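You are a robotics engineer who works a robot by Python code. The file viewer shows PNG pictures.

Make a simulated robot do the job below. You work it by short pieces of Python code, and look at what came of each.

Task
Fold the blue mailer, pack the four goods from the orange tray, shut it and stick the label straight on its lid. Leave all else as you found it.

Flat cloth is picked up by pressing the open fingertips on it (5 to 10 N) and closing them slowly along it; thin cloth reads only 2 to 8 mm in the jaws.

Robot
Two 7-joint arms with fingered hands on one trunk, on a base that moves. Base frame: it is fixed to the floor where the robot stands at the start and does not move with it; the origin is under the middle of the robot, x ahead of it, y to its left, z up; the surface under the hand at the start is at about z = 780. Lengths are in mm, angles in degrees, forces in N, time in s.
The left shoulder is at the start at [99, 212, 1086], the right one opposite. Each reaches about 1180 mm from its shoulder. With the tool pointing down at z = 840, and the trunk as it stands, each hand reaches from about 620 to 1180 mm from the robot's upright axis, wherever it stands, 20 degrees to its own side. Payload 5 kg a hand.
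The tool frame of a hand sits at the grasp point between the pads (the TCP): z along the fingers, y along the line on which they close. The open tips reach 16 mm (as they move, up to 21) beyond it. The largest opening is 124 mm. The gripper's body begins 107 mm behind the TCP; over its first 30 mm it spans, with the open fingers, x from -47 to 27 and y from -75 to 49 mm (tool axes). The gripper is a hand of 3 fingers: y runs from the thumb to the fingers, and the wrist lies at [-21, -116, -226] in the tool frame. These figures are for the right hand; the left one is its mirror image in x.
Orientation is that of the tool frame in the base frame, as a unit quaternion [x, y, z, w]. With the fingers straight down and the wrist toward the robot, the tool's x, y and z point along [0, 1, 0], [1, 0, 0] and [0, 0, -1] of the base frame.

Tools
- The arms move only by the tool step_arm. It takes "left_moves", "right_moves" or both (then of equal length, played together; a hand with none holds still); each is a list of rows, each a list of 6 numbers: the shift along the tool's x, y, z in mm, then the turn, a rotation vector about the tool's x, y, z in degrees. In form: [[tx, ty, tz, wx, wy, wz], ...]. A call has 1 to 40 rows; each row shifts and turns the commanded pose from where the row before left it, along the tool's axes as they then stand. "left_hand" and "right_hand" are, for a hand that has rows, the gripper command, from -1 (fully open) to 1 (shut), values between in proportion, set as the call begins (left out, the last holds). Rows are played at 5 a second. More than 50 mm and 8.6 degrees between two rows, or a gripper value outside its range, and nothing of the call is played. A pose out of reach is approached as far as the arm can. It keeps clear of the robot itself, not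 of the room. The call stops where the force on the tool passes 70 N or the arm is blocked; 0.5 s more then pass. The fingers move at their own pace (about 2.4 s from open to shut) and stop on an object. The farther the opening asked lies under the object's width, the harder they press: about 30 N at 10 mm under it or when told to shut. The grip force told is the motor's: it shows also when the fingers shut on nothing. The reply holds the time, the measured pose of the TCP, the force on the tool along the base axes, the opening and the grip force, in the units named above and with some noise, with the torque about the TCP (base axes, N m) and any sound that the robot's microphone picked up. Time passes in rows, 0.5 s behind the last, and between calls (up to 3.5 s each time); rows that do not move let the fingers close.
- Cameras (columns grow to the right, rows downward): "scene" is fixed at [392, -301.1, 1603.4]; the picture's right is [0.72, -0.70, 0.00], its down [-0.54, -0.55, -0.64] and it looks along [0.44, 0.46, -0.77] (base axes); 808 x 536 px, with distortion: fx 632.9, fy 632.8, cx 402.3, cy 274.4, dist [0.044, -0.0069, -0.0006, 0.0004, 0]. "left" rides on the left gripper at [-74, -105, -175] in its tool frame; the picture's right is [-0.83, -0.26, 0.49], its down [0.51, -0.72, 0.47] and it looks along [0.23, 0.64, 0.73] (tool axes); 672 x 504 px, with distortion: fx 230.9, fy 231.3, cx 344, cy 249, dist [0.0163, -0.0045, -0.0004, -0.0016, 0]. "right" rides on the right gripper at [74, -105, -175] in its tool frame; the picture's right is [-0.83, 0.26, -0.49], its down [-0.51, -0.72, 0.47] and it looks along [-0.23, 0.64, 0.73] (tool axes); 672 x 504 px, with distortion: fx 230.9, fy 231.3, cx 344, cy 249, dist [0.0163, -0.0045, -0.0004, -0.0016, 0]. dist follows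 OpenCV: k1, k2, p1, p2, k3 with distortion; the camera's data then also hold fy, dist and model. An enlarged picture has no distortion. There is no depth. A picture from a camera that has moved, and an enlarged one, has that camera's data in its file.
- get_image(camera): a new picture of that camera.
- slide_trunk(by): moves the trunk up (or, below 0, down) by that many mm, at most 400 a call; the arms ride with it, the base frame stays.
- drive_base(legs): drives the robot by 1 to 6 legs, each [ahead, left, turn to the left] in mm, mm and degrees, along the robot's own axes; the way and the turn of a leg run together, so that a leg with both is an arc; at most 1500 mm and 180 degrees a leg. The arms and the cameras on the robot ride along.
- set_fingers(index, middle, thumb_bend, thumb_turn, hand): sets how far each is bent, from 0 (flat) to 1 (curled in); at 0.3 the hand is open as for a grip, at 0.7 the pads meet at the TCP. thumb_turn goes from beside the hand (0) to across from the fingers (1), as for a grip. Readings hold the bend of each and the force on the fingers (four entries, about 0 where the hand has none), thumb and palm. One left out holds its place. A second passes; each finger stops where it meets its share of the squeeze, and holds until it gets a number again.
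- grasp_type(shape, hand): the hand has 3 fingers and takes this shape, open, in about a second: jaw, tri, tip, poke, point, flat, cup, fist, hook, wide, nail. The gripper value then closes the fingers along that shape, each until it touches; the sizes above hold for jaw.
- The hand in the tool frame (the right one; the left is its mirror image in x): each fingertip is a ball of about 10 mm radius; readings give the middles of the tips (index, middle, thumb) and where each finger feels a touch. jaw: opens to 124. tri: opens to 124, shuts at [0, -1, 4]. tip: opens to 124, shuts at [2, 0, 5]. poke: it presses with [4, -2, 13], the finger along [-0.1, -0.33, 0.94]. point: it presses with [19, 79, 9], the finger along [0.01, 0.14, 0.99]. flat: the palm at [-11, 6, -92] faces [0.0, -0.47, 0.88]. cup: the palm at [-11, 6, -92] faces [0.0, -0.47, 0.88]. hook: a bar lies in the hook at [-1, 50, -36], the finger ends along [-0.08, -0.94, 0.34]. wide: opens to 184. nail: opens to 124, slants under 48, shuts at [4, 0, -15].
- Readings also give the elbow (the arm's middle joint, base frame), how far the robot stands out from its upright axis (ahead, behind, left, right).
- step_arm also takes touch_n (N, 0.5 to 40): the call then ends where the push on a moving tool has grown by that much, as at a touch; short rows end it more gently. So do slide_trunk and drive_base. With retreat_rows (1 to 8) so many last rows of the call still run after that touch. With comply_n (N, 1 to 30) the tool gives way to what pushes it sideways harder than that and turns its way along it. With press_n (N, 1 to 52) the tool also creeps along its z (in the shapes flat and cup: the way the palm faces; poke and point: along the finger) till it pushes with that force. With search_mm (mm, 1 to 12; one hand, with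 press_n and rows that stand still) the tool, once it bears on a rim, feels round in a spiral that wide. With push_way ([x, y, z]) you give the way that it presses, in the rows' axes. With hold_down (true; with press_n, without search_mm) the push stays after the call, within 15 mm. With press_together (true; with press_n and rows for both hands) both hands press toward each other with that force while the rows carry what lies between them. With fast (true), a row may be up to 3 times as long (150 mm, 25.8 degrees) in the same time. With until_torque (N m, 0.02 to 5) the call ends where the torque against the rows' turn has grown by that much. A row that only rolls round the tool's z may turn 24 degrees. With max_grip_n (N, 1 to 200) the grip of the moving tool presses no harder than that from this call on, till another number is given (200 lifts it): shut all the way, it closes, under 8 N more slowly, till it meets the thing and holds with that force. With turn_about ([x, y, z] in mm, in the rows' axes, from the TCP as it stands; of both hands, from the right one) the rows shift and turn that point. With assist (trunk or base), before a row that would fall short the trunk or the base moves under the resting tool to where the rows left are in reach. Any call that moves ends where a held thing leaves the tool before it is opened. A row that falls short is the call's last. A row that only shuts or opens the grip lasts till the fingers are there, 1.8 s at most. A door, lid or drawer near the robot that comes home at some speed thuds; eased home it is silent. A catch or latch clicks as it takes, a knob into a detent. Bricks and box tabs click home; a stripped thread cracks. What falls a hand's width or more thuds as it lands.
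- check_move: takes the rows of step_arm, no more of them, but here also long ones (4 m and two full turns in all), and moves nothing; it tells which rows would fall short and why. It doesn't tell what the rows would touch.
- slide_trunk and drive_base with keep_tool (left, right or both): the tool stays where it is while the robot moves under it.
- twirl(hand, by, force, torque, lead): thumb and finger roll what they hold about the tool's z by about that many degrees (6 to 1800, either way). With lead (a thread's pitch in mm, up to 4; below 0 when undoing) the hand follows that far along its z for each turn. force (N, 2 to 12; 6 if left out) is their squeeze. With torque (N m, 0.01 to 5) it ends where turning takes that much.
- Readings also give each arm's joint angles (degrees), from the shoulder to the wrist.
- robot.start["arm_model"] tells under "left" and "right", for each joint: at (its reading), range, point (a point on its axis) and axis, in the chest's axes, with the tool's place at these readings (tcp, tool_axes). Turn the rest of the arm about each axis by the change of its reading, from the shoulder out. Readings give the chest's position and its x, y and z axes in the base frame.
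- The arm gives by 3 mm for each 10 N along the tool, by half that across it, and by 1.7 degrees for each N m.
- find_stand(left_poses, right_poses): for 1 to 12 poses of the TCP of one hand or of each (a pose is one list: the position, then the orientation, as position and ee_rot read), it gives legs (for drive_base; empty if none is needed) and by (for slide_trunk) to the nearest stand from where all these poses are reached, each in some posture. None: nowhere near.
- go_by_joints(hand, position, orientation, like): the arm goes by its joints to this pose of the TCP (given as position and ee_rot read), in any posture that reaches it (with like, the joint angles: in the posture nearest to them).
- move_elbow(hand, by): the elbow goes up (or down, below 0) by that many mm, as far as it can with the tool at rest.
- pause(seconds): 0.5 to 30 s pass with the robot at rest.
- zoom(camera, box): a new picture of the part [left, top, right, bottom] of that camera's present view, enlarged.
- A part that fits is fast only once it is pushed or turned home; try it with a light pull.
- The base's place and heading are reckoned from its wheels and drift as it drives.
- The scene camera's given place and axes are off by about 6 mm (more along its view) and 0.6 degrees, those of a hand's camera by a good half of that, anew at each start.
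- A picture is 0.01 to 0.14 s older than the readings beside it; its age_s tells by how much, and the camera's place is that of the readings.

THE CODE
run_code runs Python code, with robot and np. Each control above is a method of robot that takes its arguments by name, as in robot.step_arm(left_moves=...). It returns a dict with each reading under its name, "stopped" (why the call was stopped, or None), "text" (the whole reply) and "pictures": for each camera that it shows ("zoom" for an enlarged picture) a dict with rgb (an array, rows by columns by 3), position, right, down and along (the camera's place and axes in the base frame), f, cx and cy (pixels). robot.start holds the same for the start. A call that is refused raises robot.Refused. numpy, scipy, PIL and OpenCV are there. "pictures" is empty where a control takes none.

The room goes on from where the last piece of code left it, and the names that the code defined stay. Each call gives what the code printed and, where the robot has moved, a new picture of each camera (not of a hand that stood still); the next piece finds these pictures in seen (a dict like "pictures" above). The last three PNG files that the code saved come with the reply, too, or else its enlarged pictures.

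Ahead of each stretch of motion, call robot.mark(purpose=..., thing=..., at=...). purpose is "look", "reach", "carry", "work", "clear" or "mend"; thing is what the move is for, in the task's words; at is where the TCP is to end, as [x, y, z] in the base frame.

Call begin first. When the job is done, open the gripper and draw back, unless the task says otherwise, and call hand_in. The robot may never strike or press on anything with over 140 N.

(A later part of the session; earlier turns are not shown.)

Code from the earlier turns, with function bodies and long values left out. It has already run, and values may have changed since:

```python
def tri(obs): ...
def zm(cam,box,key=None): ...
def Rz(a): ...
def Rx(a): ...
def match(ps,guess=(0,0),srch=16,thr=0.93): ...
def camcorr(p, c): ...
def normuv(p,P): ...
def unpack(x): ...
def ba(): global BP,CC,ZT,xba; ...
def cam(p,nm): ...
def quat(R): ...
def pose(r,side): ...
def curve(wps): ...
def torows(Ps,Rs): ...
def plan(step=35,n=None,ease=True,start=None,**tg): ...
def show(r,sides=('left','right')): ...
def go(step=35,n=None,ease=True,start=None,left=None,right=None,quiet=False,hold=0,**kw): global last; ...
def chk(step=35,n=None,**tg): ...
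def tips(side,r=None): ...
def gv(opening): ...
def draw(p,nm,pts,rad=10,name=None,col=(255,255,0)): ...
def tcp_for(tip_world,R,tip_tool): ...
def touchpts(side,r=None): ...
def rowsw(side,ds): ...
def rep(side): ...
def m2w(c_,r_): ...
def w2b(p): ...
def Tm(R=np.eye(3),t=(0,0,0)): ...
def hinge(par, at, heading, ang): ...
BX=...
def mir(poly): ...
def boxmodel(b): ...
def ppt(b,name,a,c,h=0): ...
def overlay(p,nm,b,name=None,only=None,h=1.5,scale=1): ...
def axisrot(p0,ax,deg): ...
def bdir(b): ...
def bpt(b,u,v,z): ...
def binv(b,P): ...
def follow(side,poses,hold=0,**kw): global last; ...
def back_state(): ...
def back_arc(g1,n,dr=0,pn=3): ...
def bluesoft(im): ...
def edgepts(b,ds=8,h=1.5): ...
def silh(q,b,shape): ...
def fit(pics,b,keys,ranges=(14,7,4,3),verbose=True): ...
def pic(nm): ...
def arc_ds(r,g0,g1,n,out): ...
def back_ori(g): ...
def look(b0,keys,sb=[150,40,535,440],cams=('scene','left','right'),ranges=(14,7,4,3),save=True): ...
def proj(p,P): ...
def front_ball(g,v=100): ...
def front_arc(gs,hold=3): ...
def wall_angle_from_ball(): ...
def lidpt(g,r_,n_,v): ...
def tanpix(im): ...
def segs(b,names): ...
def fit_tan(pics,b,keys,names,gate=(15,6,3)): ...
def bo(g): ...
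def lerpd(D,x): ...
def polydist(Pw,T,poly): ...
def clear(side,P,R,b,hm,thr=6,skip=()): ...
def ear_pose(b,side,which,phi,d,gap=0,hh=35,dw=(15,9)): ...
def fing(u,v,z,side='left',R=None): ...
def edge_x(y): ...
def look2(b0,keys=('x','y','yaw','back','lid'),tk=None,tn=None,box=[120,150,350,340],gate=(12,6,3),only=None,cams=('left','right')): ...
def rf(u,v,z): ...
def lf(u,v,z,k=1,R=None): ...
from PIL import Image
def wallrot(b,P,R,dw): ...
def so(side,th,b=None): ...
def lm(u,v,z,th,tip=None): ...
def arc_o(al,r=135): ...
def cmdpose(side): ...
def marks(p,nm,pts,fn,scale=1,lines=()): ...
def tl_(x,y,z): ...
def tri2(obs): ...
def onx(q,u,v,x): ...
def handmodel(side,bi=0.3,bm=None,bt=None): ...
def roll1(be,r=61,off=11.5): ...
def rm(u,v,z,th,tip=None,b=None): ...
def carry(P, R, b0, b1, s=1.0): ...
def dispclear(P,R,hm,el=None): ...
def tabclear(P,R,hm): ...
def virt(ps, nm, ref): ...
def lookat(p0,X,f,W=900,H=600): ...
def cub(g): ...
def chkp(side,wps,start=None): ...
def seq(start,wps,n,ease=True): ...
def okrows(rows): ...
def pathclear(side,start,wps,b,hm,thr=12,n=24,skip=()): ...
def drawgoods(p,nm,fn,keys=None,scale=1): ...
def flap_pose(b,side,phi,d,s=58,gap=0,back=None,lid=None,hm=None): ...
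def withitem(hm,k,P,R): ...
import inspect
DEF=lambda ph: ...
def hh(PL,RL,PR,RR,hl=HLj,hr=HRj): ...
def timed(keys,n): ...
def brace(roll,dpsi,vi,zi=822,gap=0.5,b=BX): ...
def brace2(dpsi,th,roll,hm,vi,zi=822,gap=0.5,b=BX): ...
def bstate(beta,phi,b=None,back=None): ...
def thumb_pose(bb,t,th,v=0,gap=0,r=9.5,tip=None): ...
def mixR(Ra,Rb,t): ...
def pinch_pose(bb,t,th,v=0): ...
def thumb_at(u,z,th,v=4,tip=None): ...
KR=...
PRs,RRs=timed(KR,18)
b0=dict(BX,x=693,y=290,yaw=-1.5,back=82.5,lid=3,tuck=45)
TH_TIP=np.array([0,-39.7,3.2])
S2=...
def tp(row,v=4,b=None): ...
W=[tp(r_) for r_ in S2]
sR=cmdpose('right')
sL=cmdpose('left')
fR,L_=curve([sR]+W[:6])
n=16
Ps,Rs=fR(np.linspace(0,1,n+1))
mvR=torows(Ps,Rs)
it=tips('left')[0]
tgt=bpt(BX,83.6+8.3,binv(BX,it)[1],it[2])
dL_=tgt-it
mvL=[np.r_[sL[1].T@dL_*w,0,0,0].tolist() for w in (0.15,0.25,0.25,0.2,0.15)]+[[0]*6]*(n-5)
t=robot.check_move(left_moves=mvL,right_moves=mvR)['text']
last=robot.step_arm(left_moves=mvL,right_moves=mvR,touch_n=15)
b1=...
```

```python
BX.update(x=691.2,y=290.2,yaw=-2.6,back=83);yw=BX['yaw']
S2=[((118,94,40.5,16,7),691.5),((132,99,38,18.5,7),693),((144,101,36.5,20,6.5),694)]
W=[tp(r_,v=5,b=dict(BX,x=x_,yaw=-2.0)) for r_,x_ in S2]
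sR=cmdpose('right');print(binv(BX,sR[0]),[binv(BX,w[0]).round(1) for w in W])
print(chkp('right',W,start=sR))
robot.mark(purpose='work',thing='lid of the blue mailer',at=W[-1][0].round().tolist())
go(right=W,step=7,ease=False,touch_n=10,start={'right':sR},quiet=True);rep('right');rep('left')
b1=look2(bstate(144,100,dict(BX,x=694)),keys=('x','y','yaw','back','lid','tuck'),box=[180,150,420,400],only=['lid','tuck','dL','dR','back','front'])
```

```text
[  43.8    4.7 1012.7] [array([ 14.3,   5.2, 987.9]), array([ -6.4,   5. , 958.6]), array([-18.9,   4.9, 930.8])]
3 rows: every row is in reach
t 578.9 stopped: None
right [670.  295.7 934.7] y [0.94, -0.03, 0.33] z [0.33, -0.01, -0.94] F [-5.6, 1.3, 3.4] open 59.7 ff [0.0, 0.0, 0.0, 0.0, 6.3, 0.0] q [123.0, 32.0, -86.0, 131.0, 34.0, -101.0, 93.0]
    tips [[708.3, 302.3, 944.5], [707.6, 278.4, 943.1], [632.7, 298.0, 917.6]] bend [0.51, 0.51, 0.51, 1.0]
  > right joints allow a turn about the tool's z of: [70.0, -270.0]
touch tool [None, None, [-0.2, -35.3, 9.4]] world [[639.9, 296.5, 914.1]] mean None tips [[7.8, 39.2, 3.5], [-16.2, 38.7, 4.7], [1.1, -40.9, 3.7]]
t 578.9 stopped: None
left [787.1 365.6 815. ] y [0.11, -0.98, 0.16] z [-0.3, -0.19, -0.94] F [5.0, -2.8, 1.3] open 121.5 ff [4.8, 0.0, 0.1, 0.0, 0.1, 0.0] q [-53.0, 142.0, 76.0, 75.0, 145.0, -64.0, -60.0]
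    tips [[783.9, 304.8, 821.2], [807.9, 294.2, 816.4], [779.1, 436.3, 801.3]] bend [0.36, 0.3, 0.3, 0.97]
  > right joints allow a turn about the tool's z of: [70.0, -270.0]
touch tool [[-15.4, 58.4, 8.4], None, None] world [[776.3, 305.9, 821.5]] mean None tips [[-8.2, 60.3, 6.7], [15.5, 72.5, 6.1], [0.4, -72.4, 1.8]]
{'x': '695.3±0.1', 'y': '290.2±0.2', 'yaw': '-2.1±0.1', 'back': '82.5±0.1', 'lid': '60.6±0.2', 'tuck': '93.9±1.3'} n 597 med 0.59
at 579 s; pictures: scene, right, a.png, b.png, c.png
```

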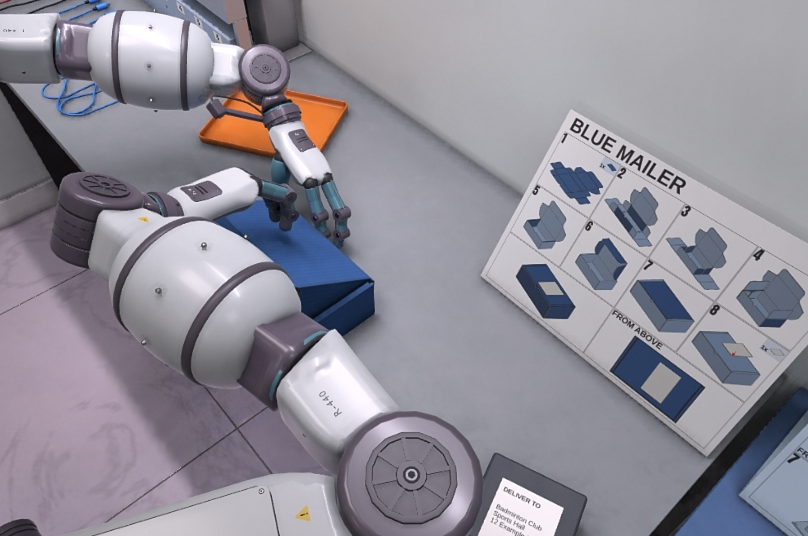

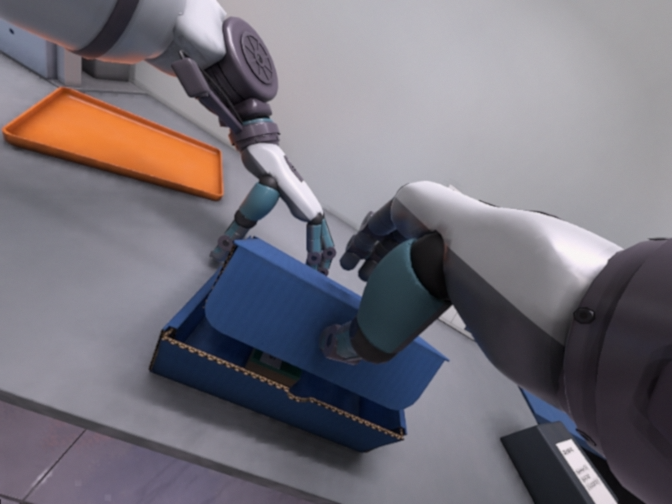

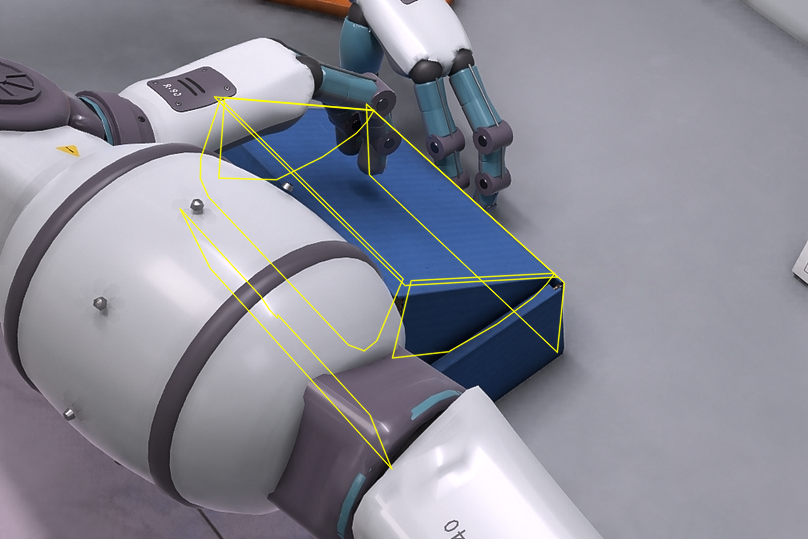

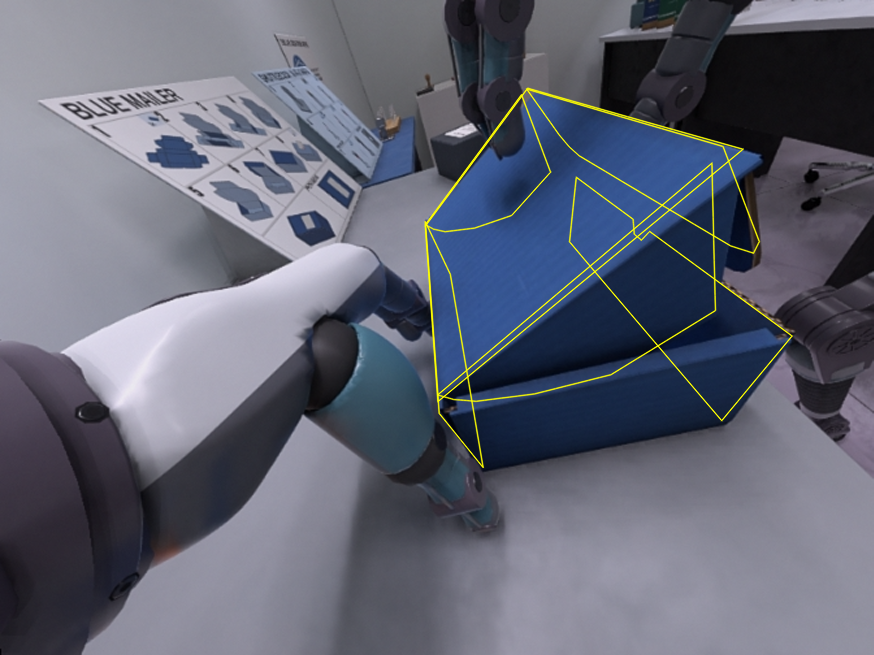

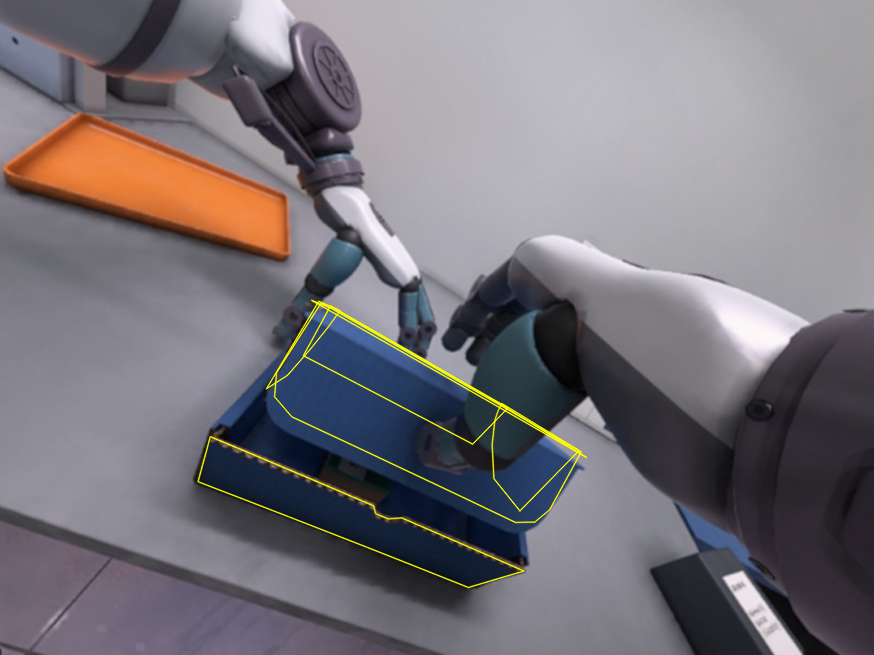

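```python
pL=pic('left');pR=pic('right')
zl=zm('left',[480,60,660,300]);zr=zm('right',[130,210,470,470])
Image.fromarray(zl['rgb']).save('a.png');Image.fromarray(zr['rgb']).save('b.png');print(zl['rgb'].shape,zr['rgb'].shape)
```

```text
(506, 672, 3) (506, 672, 3)
at 579 s; pictures: a.png, b.png
```

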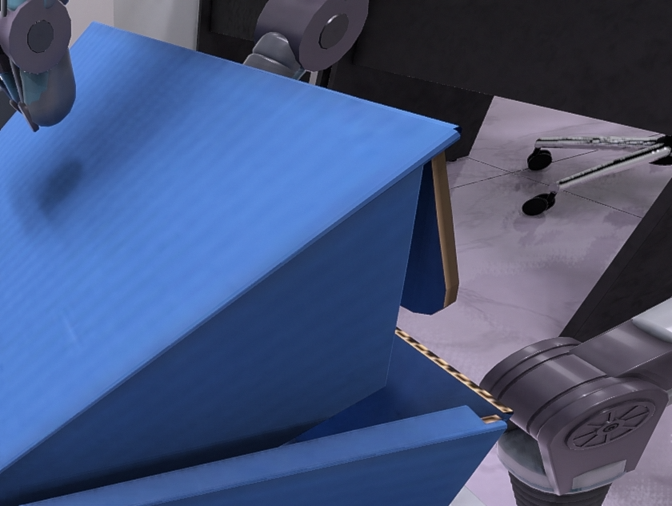

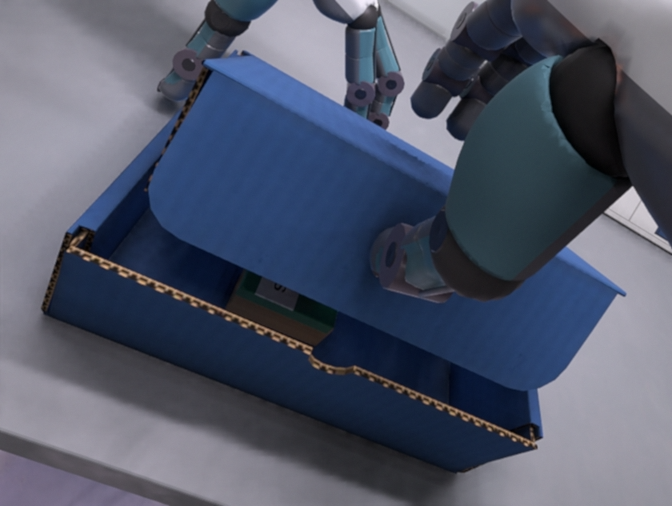

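```python
_src=inspect.getsource(boxmodel)
_src=_src.replace("Ld=hinge(Bw,(75,0),0,b['lid']);M['lid']=(Ld,[(0,-112.7),(149.7,-112.7),(149.7,112.7),(0,112.7)])","Ll=b.get('Ll',149.7);e_=b.get('Lt',68.3)-68.3;Ld=hinge(Bw,(b.get('Hb',75),0),0,b['lid']);M['lid']=(Ld,[(0,-112.7),(Ll,-112.7),(Ll,112.7),(0,112.7)])")
_src=_src.replace("hinge(Ld,(149.7,0),0,b['tuck']),[(0,-107.8),(49,-107.8),(62,-101.5),(68.3,-87),(68.3,87),(62,101.5),(49,107.8),(0,107.8)]","hinge(Ld,(Ll,0),0,b['tuck']),[(0,-107.8),(49+e_,-107.8),(62+e_,-101.5),(68.3+e_,-87),(68.3+e_,87),(62+e_,101.5),(49+e_,107.8),(0,107.8)]")
exec(_src)
qL=cam(zl,'zoom') if False else None
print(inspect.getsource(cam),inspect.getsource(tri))
b2=look2(dict(b1,Ll=153,Lt=68.3,tuck=100),keys=('x','y','yaw','back','lid','tuck','Ll'),box=[180,150,420,400],only=['lid','tuck','dL','dR','back','front'])
print({k:round(v,1) for k,v in b2.items()})
```

```text
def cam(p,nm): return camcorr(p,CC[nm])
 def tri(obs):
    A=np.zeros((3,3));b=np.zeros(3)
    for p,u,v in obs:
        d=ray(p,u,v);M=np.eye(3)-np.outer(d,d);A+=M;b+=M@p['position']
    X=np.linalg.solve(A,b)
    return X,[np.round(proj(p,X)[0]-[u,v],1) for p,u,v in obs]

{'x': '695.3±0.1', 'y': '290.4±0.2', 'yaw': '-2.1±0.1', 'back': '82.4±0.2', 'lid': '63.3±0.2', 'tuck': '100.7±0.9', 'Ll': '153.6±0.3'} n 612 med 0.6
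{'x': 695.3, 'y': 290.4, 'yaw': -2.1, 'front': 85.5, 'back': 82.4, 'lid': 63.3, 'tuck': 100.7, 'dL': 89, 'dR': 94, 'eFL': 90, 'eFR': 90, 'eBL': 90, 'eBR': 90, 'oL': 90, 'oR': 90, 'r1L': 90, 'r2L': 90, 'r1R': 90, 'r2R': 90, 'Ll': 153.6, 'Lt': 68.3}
at 579 s; pictures: a.png, b.png, c.png
```

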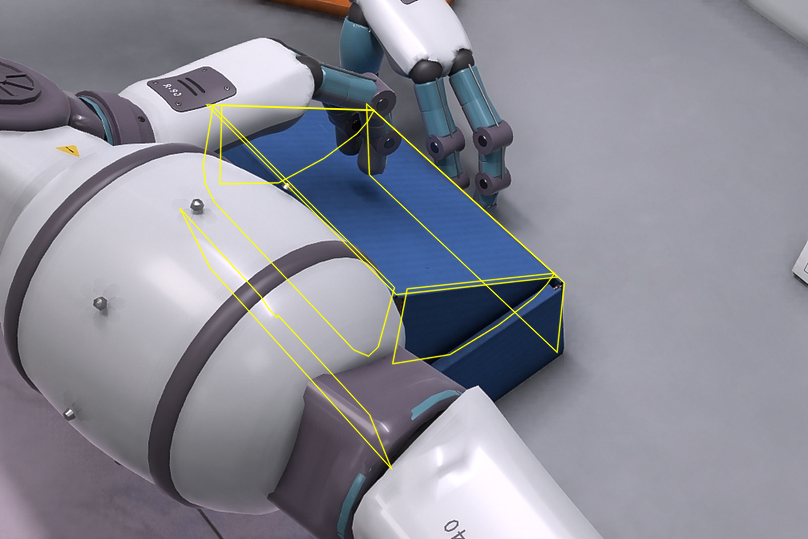

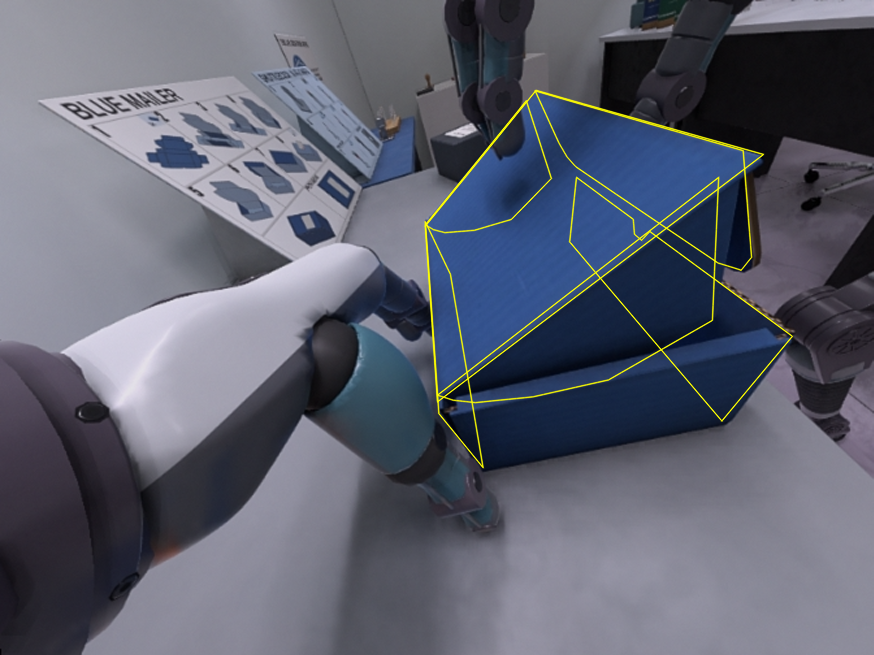

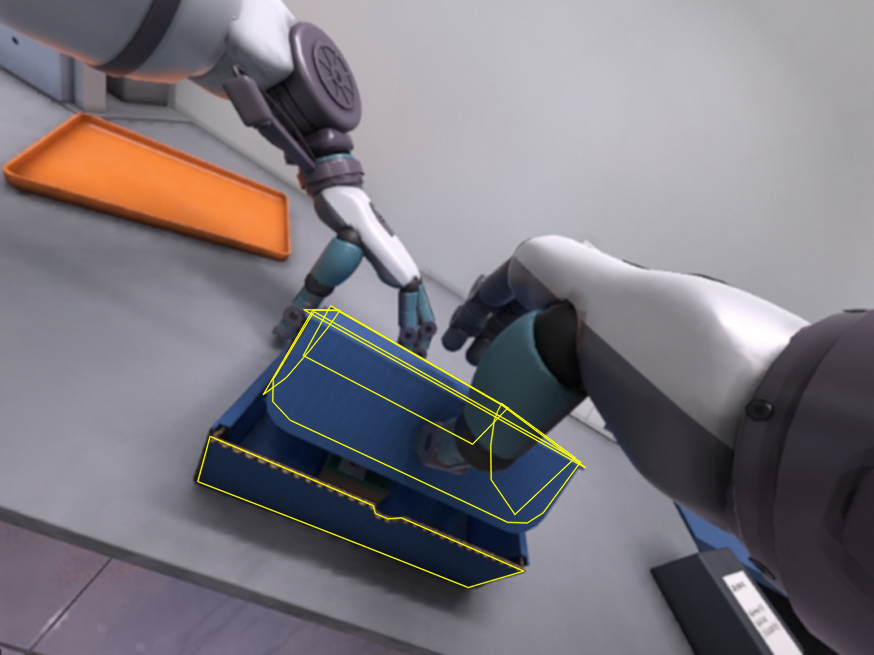

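```python
BX.update({k:b2[k] for k in ('x','y','yaw','back','lid','tuck','Ll')});yw=BX['yaw']
Hh=binv(BX,ppt(BX,'lid',0,0));print(Hh)
sR=cmdpose('right');th0=binv(BX,sR[0]+sR[1]@TH_TIP);print(th0,binv(BX,tips('right')[2]))
d=th0[[0,2]]-Hh[[0,2]];r0=np.linalg.norm(d);a0=np.arctan2(d[1],d[0]);print(r0,np.degrees(a0))
W=[]
for da,dr,th in ((4,-0.3,19),(8,-0.5,18),(11.5,-0.5,16.5),(14.5,0,15.5)):
    a=a0+np.radians(da);W.append(thumb_at(Hh[0]+(r0+dr)*np.cos(a),Hh[2]+(r0+dr)*np.sin(a),th,v=th0[1]))
print([binv(BX,w[0]+w[1]@TH_TIP).round(1) for w in W],chkp('right',W,start=sR))
robot.mark(purpose='work',thing='lid of the blue mailer (tuck into the front wall)',at=W[-1][0].round().tolist())
go(right=W,step=5,ease=False,touch_n=7,start={'right':sR},quiet=True);rep('right');rep('left')
b2=look2(dict(BX,lid=77.5),keys=('x','y','yaw','back','lid','tuck'),box=[180,150,420,400],only=['lid','tuck','dL','dR','back','front'])
```

```text
[ 86.8  -0.  855.8]
[-59.2   4.9 914.2] [-62.8   5.3 917.6]
157.20175112357123 158.20343329855288
[array([-62.6,   4.9, 903.8]), array([-65.4,   4.9, 893.2]), array([-67.4,   4.9, 883.8]), array([-69.2,   4.9, 875.8])] 4 rows: every row is in reach
t 581.2 stopped: None
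right [662.5 296.5 891.2] y [0.96, -0.03, 0.26] z [0.26, -0.01, -0.96] F [-6.2, -1.6, 1.8] open 60.0 ff [0.1, 0.0, 0.0, 0.1, 5.9, 0.0] q [121.0, 32.0, -88.0, 130.0, 35.0, -100.0, 94.0]
    tips [[701.5, 303.0, 898.1], [700.5, 279.0, 896.9], [623.2, 296.4, 877.2]] bend [0.51, 0.51, 0.5, 1.0]
  > right joints allow a turn about the tool's z of: [70.0, -260.0]
touch tool [None, None, [-0.1, -33.6, 6.6]] world [[631.8, 297.4, 876.0]] mean None tips [[7.8, 39.2, 3.5], [-16.2, 38.7, 4.7], [-1.4, -41.6, 3.1]]
t 581.2 stopped: None
left [788.3 365.8 815.7] y [0.11, -0.98, 0.17] z [-0.3, -0.19, -0.94] F [5.4, -0.1, 0.7] open 121.7 ff [5.2, 0.0, 0.1, 0.0, 0.0, 0.0] q [-53.0, 142.0, 76.0, 76.0, 145.0, -64.0, -60.0]
    tips [[785.2, 304.4, 822.0], [809.2, 294.4, 817.2], [780.1, 436.4, 801.9]] bend [0.35, 0.3, 0.3, 0.97]
  > right joints allow a turn about the tool's z of: [70.0, -260.0]
touch tool [[-15.3, 60.6, 7.9], None, None] world [[778.2, 304.1, 823.1]] mean None tips [[-8.3, 60.9, 6.8], [15.5, 72.5, 6.1], [0.4, -72.4, 1.8]]
{'x': '694.6±0.2', 'y': '290.4±0.2', 'yaw': '-1.4±0.1', 'back': '81.6±0.2', 'lid': '80.2±0.2', 'tuck': '98.6±2.7'} n 576 med 0.68
at 581 s; pictures: scene, right, a.png, b.png, c.png
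```

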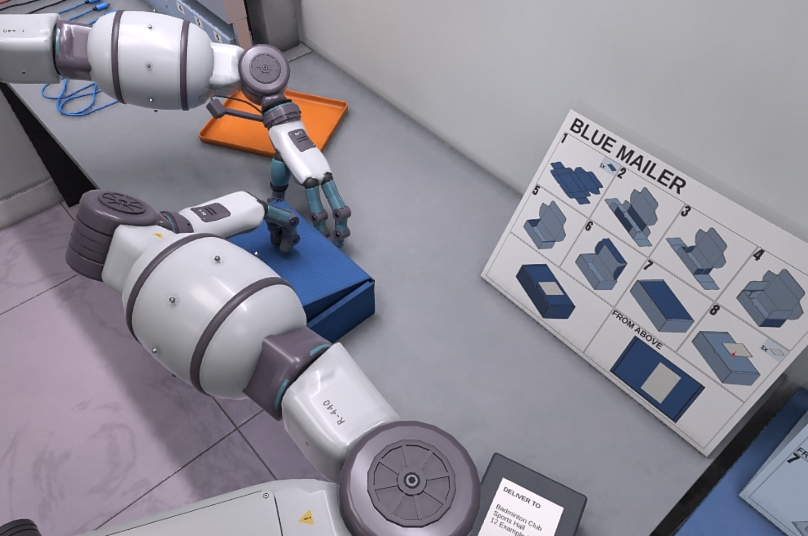

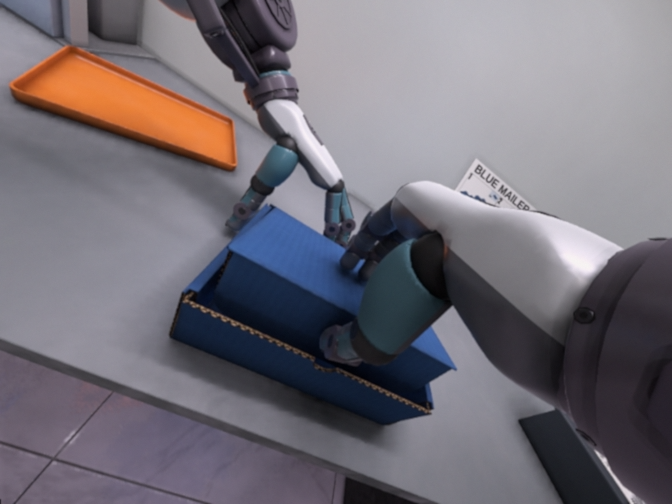

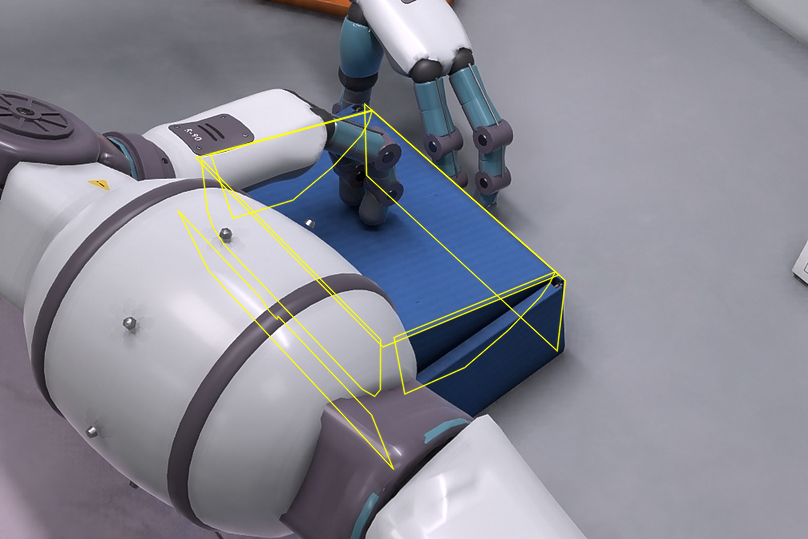

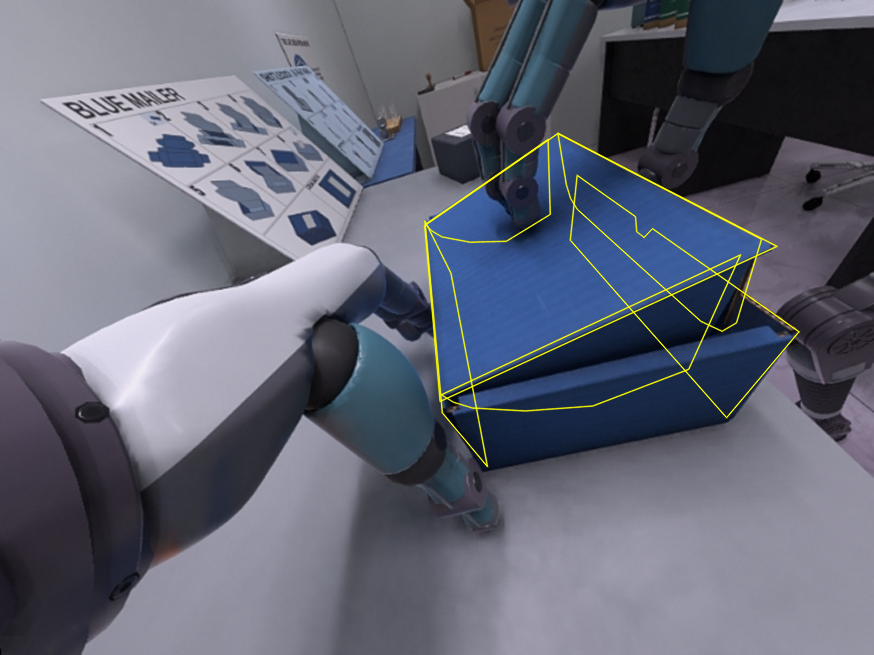

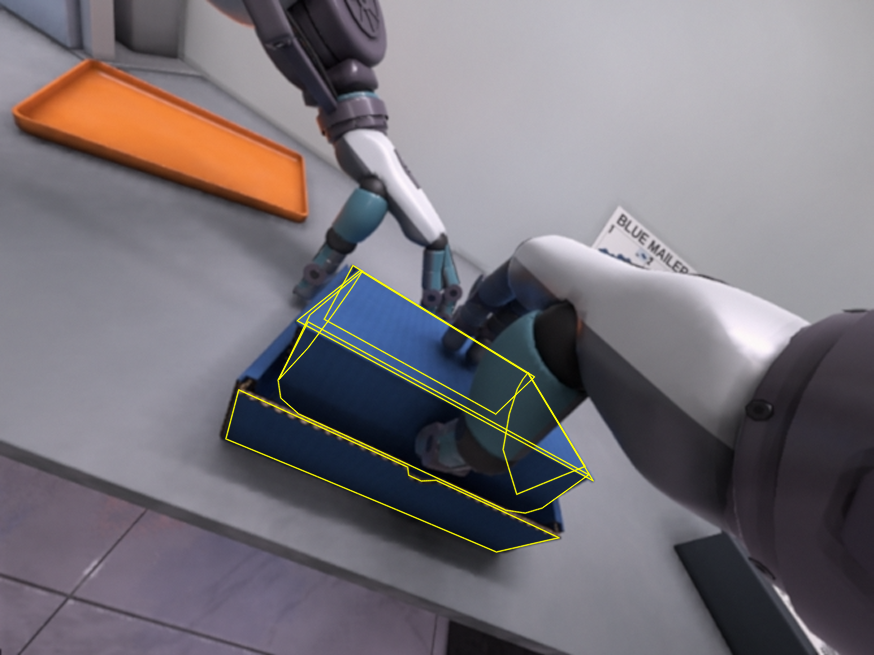

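```python
BX.update(x=695,y=290.4,yaw=-1.6,back=82,lid=79.8);yw=BX['yaw']
robot.mark(purpose='work',thing='lid of the blue mailer (press shut)',at=(pose(last,'right')[0]+[-9,0,-32]).round().tolist())
last=robot.set_fingers(thumb_bend=0.3,hand='right');rep('right')
sR=cmdpose('right');ft=binv(BX,tips('right')[:2].mean(0));Hh=binv(BX,ppt(BX,'lid',0,0))
d=ft[[0,2]]-Hh[[0,2]];r0=np.linalg.norm(d);a0=np.arctan2(d[1],d[0]);a1=np.pi-np.arcsin((1.5+11-5)/r0);print(ft,r0,np.degrees([a0,a1]))
W=[]
for a in np.linspace(a0,a1,5)[1:]:
    dd=np.array([r0*np.cos(a)-d[0],0,r0*np.sin(a)-d[1]]);W.append((sR[0]+Rz(yw)@dd,sR[1]))
print([binv(BX,w[0]).round(1) for w in W])
assert last['right_finger forces'][4]<1.5 and tips('right')[2][0]<600
go(right=W,step=4,ease=False,touch_n=12,start={'right':sR},quiet=True);rep('right');rep('left')
b2=look2(dict(BX,lid=98,tuck=85),keys=('x','y','yaw','back','lid'),box=[180,150,420,400],only=['lid','back','front'])
```

```text
t 582.5 stopped: None
right [663.4 297.8 888.5] y [0.96, -0.03, 0.27] z [0.27, -0.01, -0.96] F [-0.4, 0.3, -0.3] open 97.8 ff [0.1, 0.0, 0.0, 0.0, 0.0, 0.0] q [121.0, 32.0, -88.0, 130.0, 34.0, -100.0, 94.0]
    tips [[702.4, 304.3, 895.6], [701.4, 280.3, 894.3], [594.9, 294.6, 867.5]] bend [0.51, 0.51, 0.33, 1.0]
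touch tool None world [] mean [-1.48, -0.36, 0.95] tips [[7.8, 39.2, 3.5], [-16.2, 38.7, 4.7], [-5.4, -71.5, 2.0]]
[  6.8   2.1 894.9] 89.4458253706837 [154.  175.2]
[array([-34.6,   5.4, 882.5]), array([-37.1,   5.4, 874.6]), array([-38.9,   5.4, 866.6]), array([-40. ,   5.4, 858.4])]
t 584.8 stopped: None
right [655.  296.4 860.6] y [0.96, -0.03, 0.27] z [0.27, -0.01, -0.96] F [1.9, -0.6, 3.4] open 97.3 ff [0.1, 2.8, 0.1, 0.0, 0.0, 0.0] q [119.0, 32.0, -90.0, 131.0, 30.0, -100.0, 96.0]
    tips [[693.9, 303.0, 868.0], [695.2, 279.1, 867.4], [586.7, 293.2, 839.0]] bend [0.51, 0.5, 0.34, 1.0]
  > right joints allow a turn about the tool's z of: [70.0, -270.0]
touch tool [None, [-11.8, 40.5, 16.2], None] world [[698.0, 283.3, 856.1]] mean None tips [[7.8, 39.2, 3.5], [-16.0, 41.0, 4.6], [-5.4, -71.5, 2.0]]
t 584.8 stopped: None
left [786.8 366.5 813. ] y [0.1, -0.98, 0.16] z [-0.3, -0.19, -0.94] F [-0.7, -0.6, 0.5] open 118.9 ff [0.0, 0.0, 0.0, 0.0, 0.0, 0.1] q [-53.0, 142.0, 76.0, 76.0, 145.0, -64.0, -60.0]
    tips [[784.5, 296.9, 823.0], [807.0, 294.9, 814.4], [779.4, 437.2, 799.3]] bend [0.3, 0.3, 0.33, 0.97]
  > right joints allow a turn about the tool's z of: [70.0, -270.0]
touch tool None world [] mean None tips [[-8.4, 69.7, 4.3], [15.5, 72.5, 6.1], [0.4, -72.4, 1.8]]
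{'x': '689.1±0.2', 'y': '289.3±0.2', 'yaw': '-0.9±0.1', 'back': '81.3±0.2', 'lid': '54.7±0.6'} n 469 med 0.67
at 585 s; pictures: scene, right, left, a.png, b.png, c.png
```

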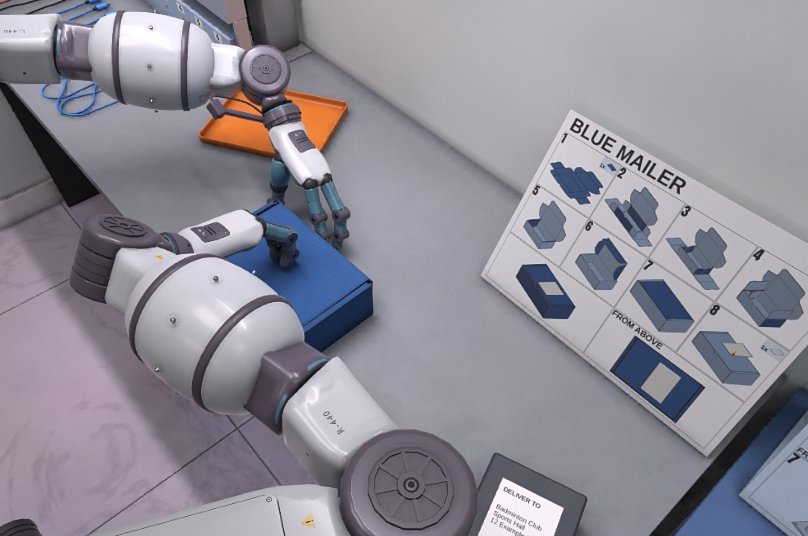

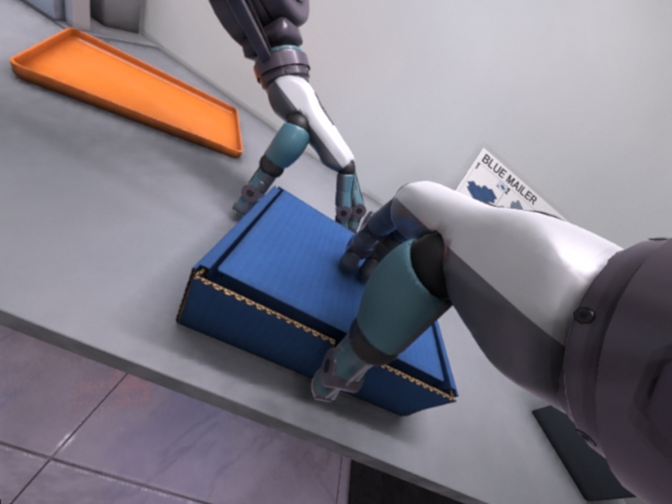

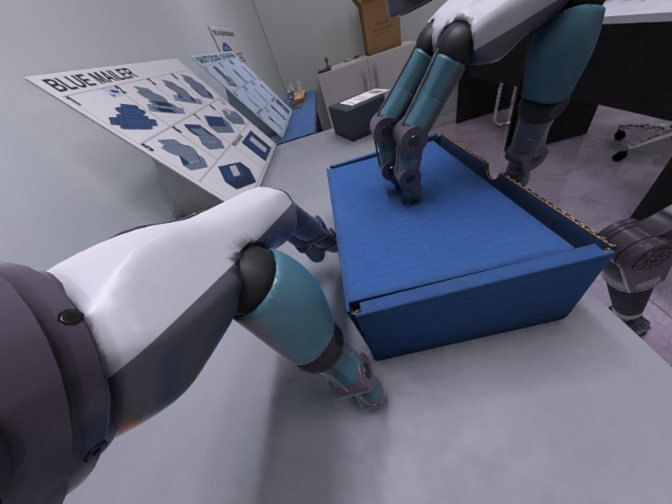

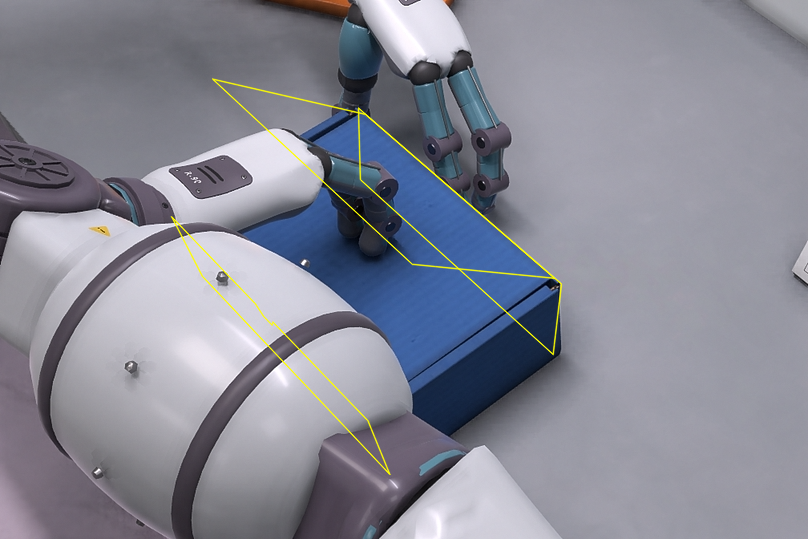

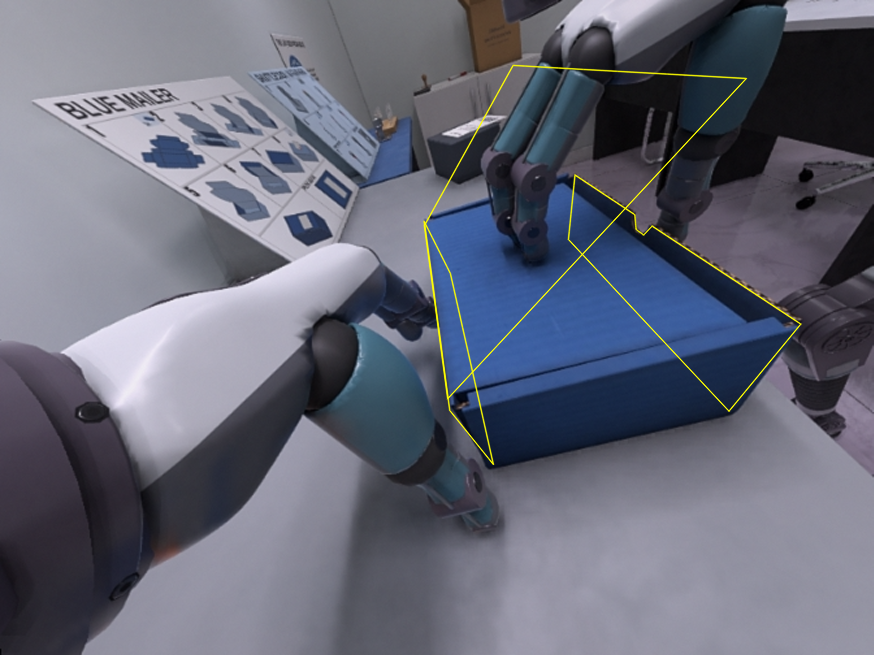

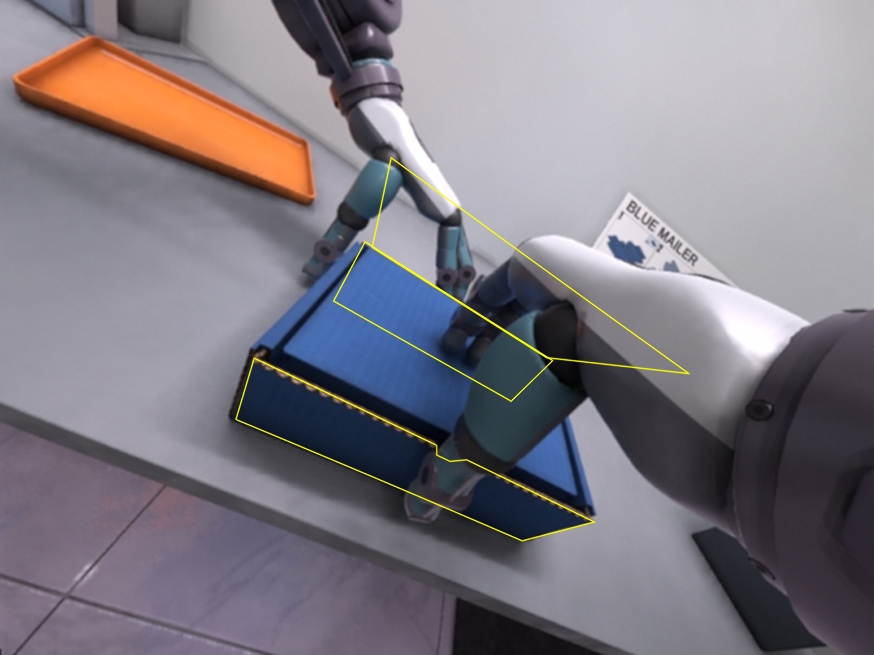

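```python
b3=look2(dict(BX,x=690.5,lid=99,tuck=82,back=82),keys=('x','y','yaw','back','front'),box=[180,150,420,400],only=['lid','back','front','rimL','rimR','oL','oR'])
print({k:round(v,1) for k,v in b3.items()})
z1=zm('left',[300,120,640,375]);Image.fromarray(z1['rgb']).save('a.png')
```

```text
{'x': '689.0±0.2', 'y': '289.2±0.2', 'yaw': '-0.8±0.1', 'back': '81.5±0.2', 'front': '87.0±0.3'} n 564 med 0.73
{'x': 689.0, 'y': 289.2, 'yaw': -0.8, 'front': 87.0, 'back': 81.5, 'lid': 99, 'tuck': 82, 'dL': 89, 'dR': 94, 'eFL': 90, 'eFR': 90, 'eBL': 90, 'eBR': 90, 'oL': 90, 'oR': 90, 'r1L': 90, 'r2L': 90, 'r1R': 90, 'r2R': 90, 'Ll': 153.6}
at 585 s; pictures: b.png, c.png, a.png
```

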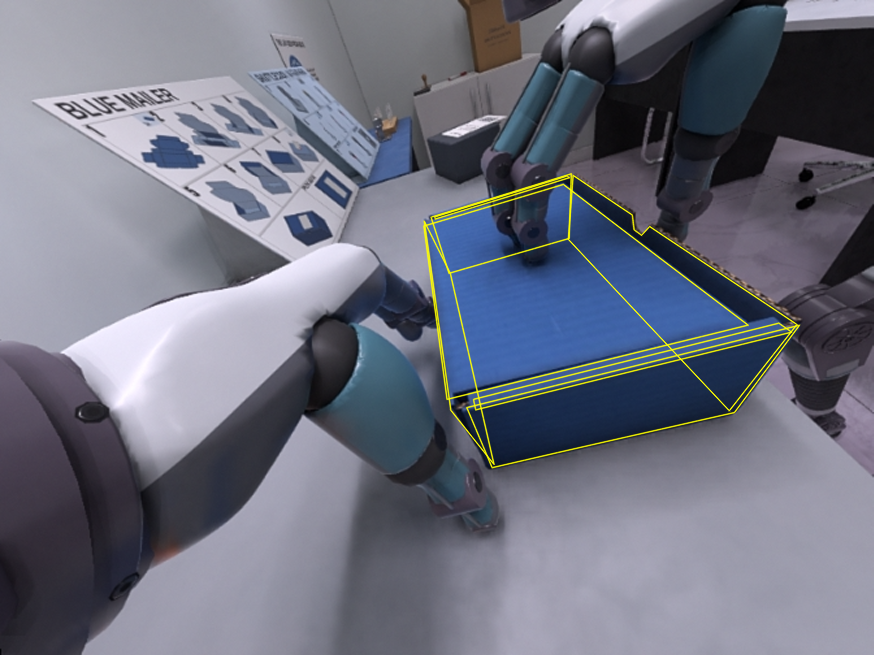

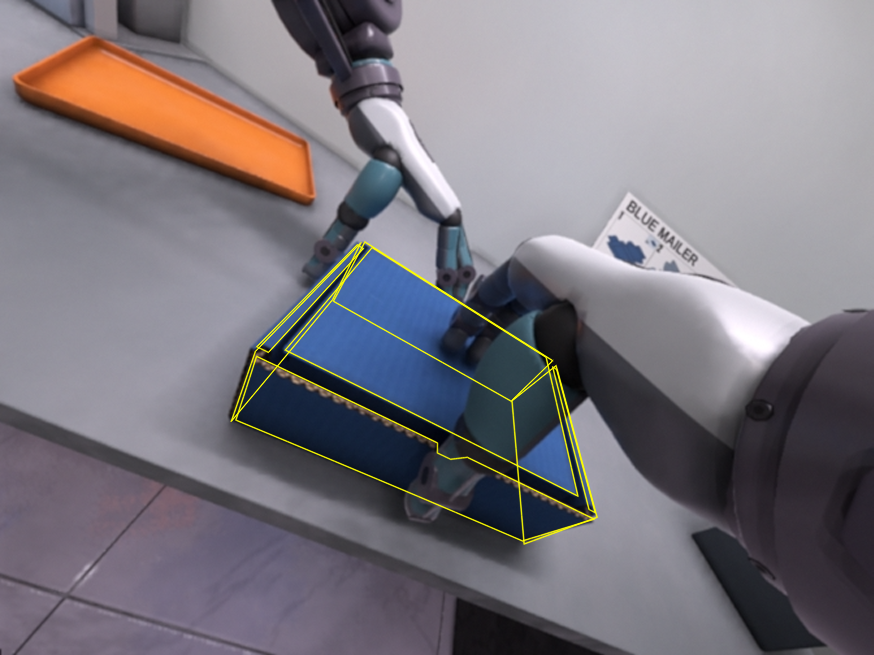

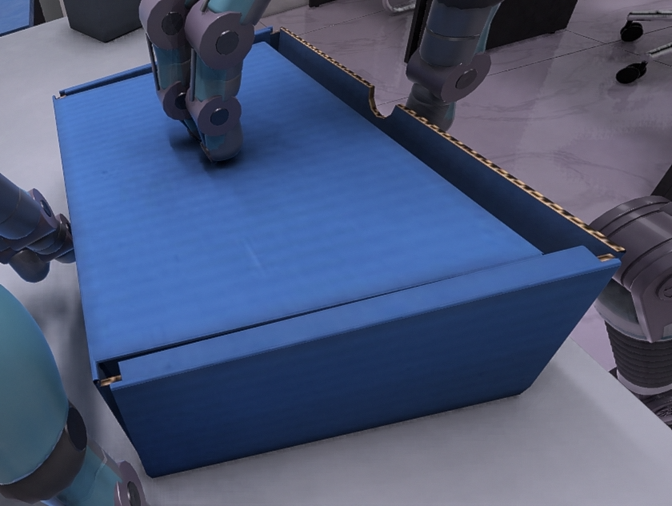

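```python
BX.update(x=689.0,y=289.2,yaw=-0.9,back=81.6,lid=99,tuck=82,front=86.5);yw=BX['yaw']
robot.mark(purpose='work',thing='blue mailer (press the lid home against the front wall)',at=pose(last,'right')[0].round().tolist())
last=robot.set_fingers(thumb_bend=0.43,hand='right');rep('right')
sL=cmdpose('left');dv=sL[1].T@(Rz(yw)@np.array([-1,0,0.]))
last=robot.step_arm(left_moves=[np.r_[dv*2.0,0,0,0].tolist()]*7,touch_n=10);rep('left');rep('right')
b3=look2(dict(BX,back=87,lid=93,tuck=87),keys=('x','y','yaw','back','front'),box=[180,150,420,400],only=['lid','back','front','oL','oR'])
z1=zm('left',[300,120,640,375]);Image.fromarray(z1['rgb']).save('a.png')
```

```text
t 586.1 stopped: None
right [653.2 295.8 860.9] y [0.96, -0.03, 0.27] z [0.27, -0.01, -0.96] F [-2.9, 0.7, 4.1] open 68.9 ff [0.0, 2.7, 0.1, 0.1, 4.0, 0.0] q [119.0, 32.0, -90.0, 132.0, 30.0, -100.0, 96.0]
    tips [[692.1, 302.4, 868.3], [694.4, 278.3, 867.3], [611.4, 298.5, 846.1]] bend [0.51, 0.49, 0.5, 0.99]
touch tool [None, [-11.9, 40.8, 16.0], [1.8, -36.1, 6.1]] world [[696.4, 282.5, 856.7], [620.2, 298.6, 845.1]] mean [-1.04, 0.4, 2.67] tips [[7.8, 39.2, 3.5], [-16.2, 41.9, 5.3], [1.4, -44.3, 2.7]]
t 587.0 stopped: stopped in row 3 (right hand): the held thing left the tool; the commanded pose is now the measured one
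left [785.3 365.3 813.9] y [0.11, -0.98, 0.16] z [-0.3, -0.19, -0.94] F [0.0, 0.5, 0.2] open 123.8 ff [0.2, 0.0, 0.1, 0.1, 0.0, 0.1] q [-53.0, 142.0, 76.0, 76.0, 145.0, -64.0, -60.0]
    tips [[783.1, 294.6, 824.5], [806.0, 293.9, 815.0], [777.3, 436.0, 800.5]] bend [0.3, 0.3, 0.3, 0.97]
  > left joints allow a turn about the tool's z of: [20.0, -120.0]
  > stopped in row 3 (right hand): the held thing left the tool; the commanded pose is now the measured one
touch tool None world [] mean None tips [[-9.2, 70.8, 3.9], [15.5, 72.5, 6.1], [0.4, -72.4, 1.8]]
t 587.0 stopped: stopped in row 3 (right hand): the held thing left the tool; the commanded pose is now the measured one
right [655.2 296.5 861.2] y [0.96, -0.03, 0.27] z [0.27, -0.01, -0.96] F [-0.5, -0.1, 0.9] open 78.3 ff [0.0, 1.0, 0.0, 0.0, 0.0, 0.1] q [119.0, 32.0, -90.0, 131.0, 30.0, -100.0, 96.0]
    tips [[694.1, 303.0, 868.6], [693.9, 278.6, 867.2], [604.5, 297.3, 843.3]] bend [0.51, 0.51, 0.43, 1.0]
  > left joints allow a turn about the tool's z of: [20.0, -120.0]
  > stopped in row 3 (right hand): the held thing left the tool; the commanded pose is now the measured one
touch tool [None, [-11.2, 37.0, 16.0], None] world [[694.8, 284.0, 856.0]] mean None tips [[7.8, 39.2, 3.5], [-16.6, 39.4, 5.0], [-0.9, -53.7, 3.3]]
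{'x': '693.7±0.1', 'y': '289.0±0.2', 'yaw': '-2.1±0.1', 'back': '85.3±0.1', 'front': '91.2±0.2'} n 597 med 0.67
at 587 s; pictures: scene, right, left, b.png, c.png, a.png
```

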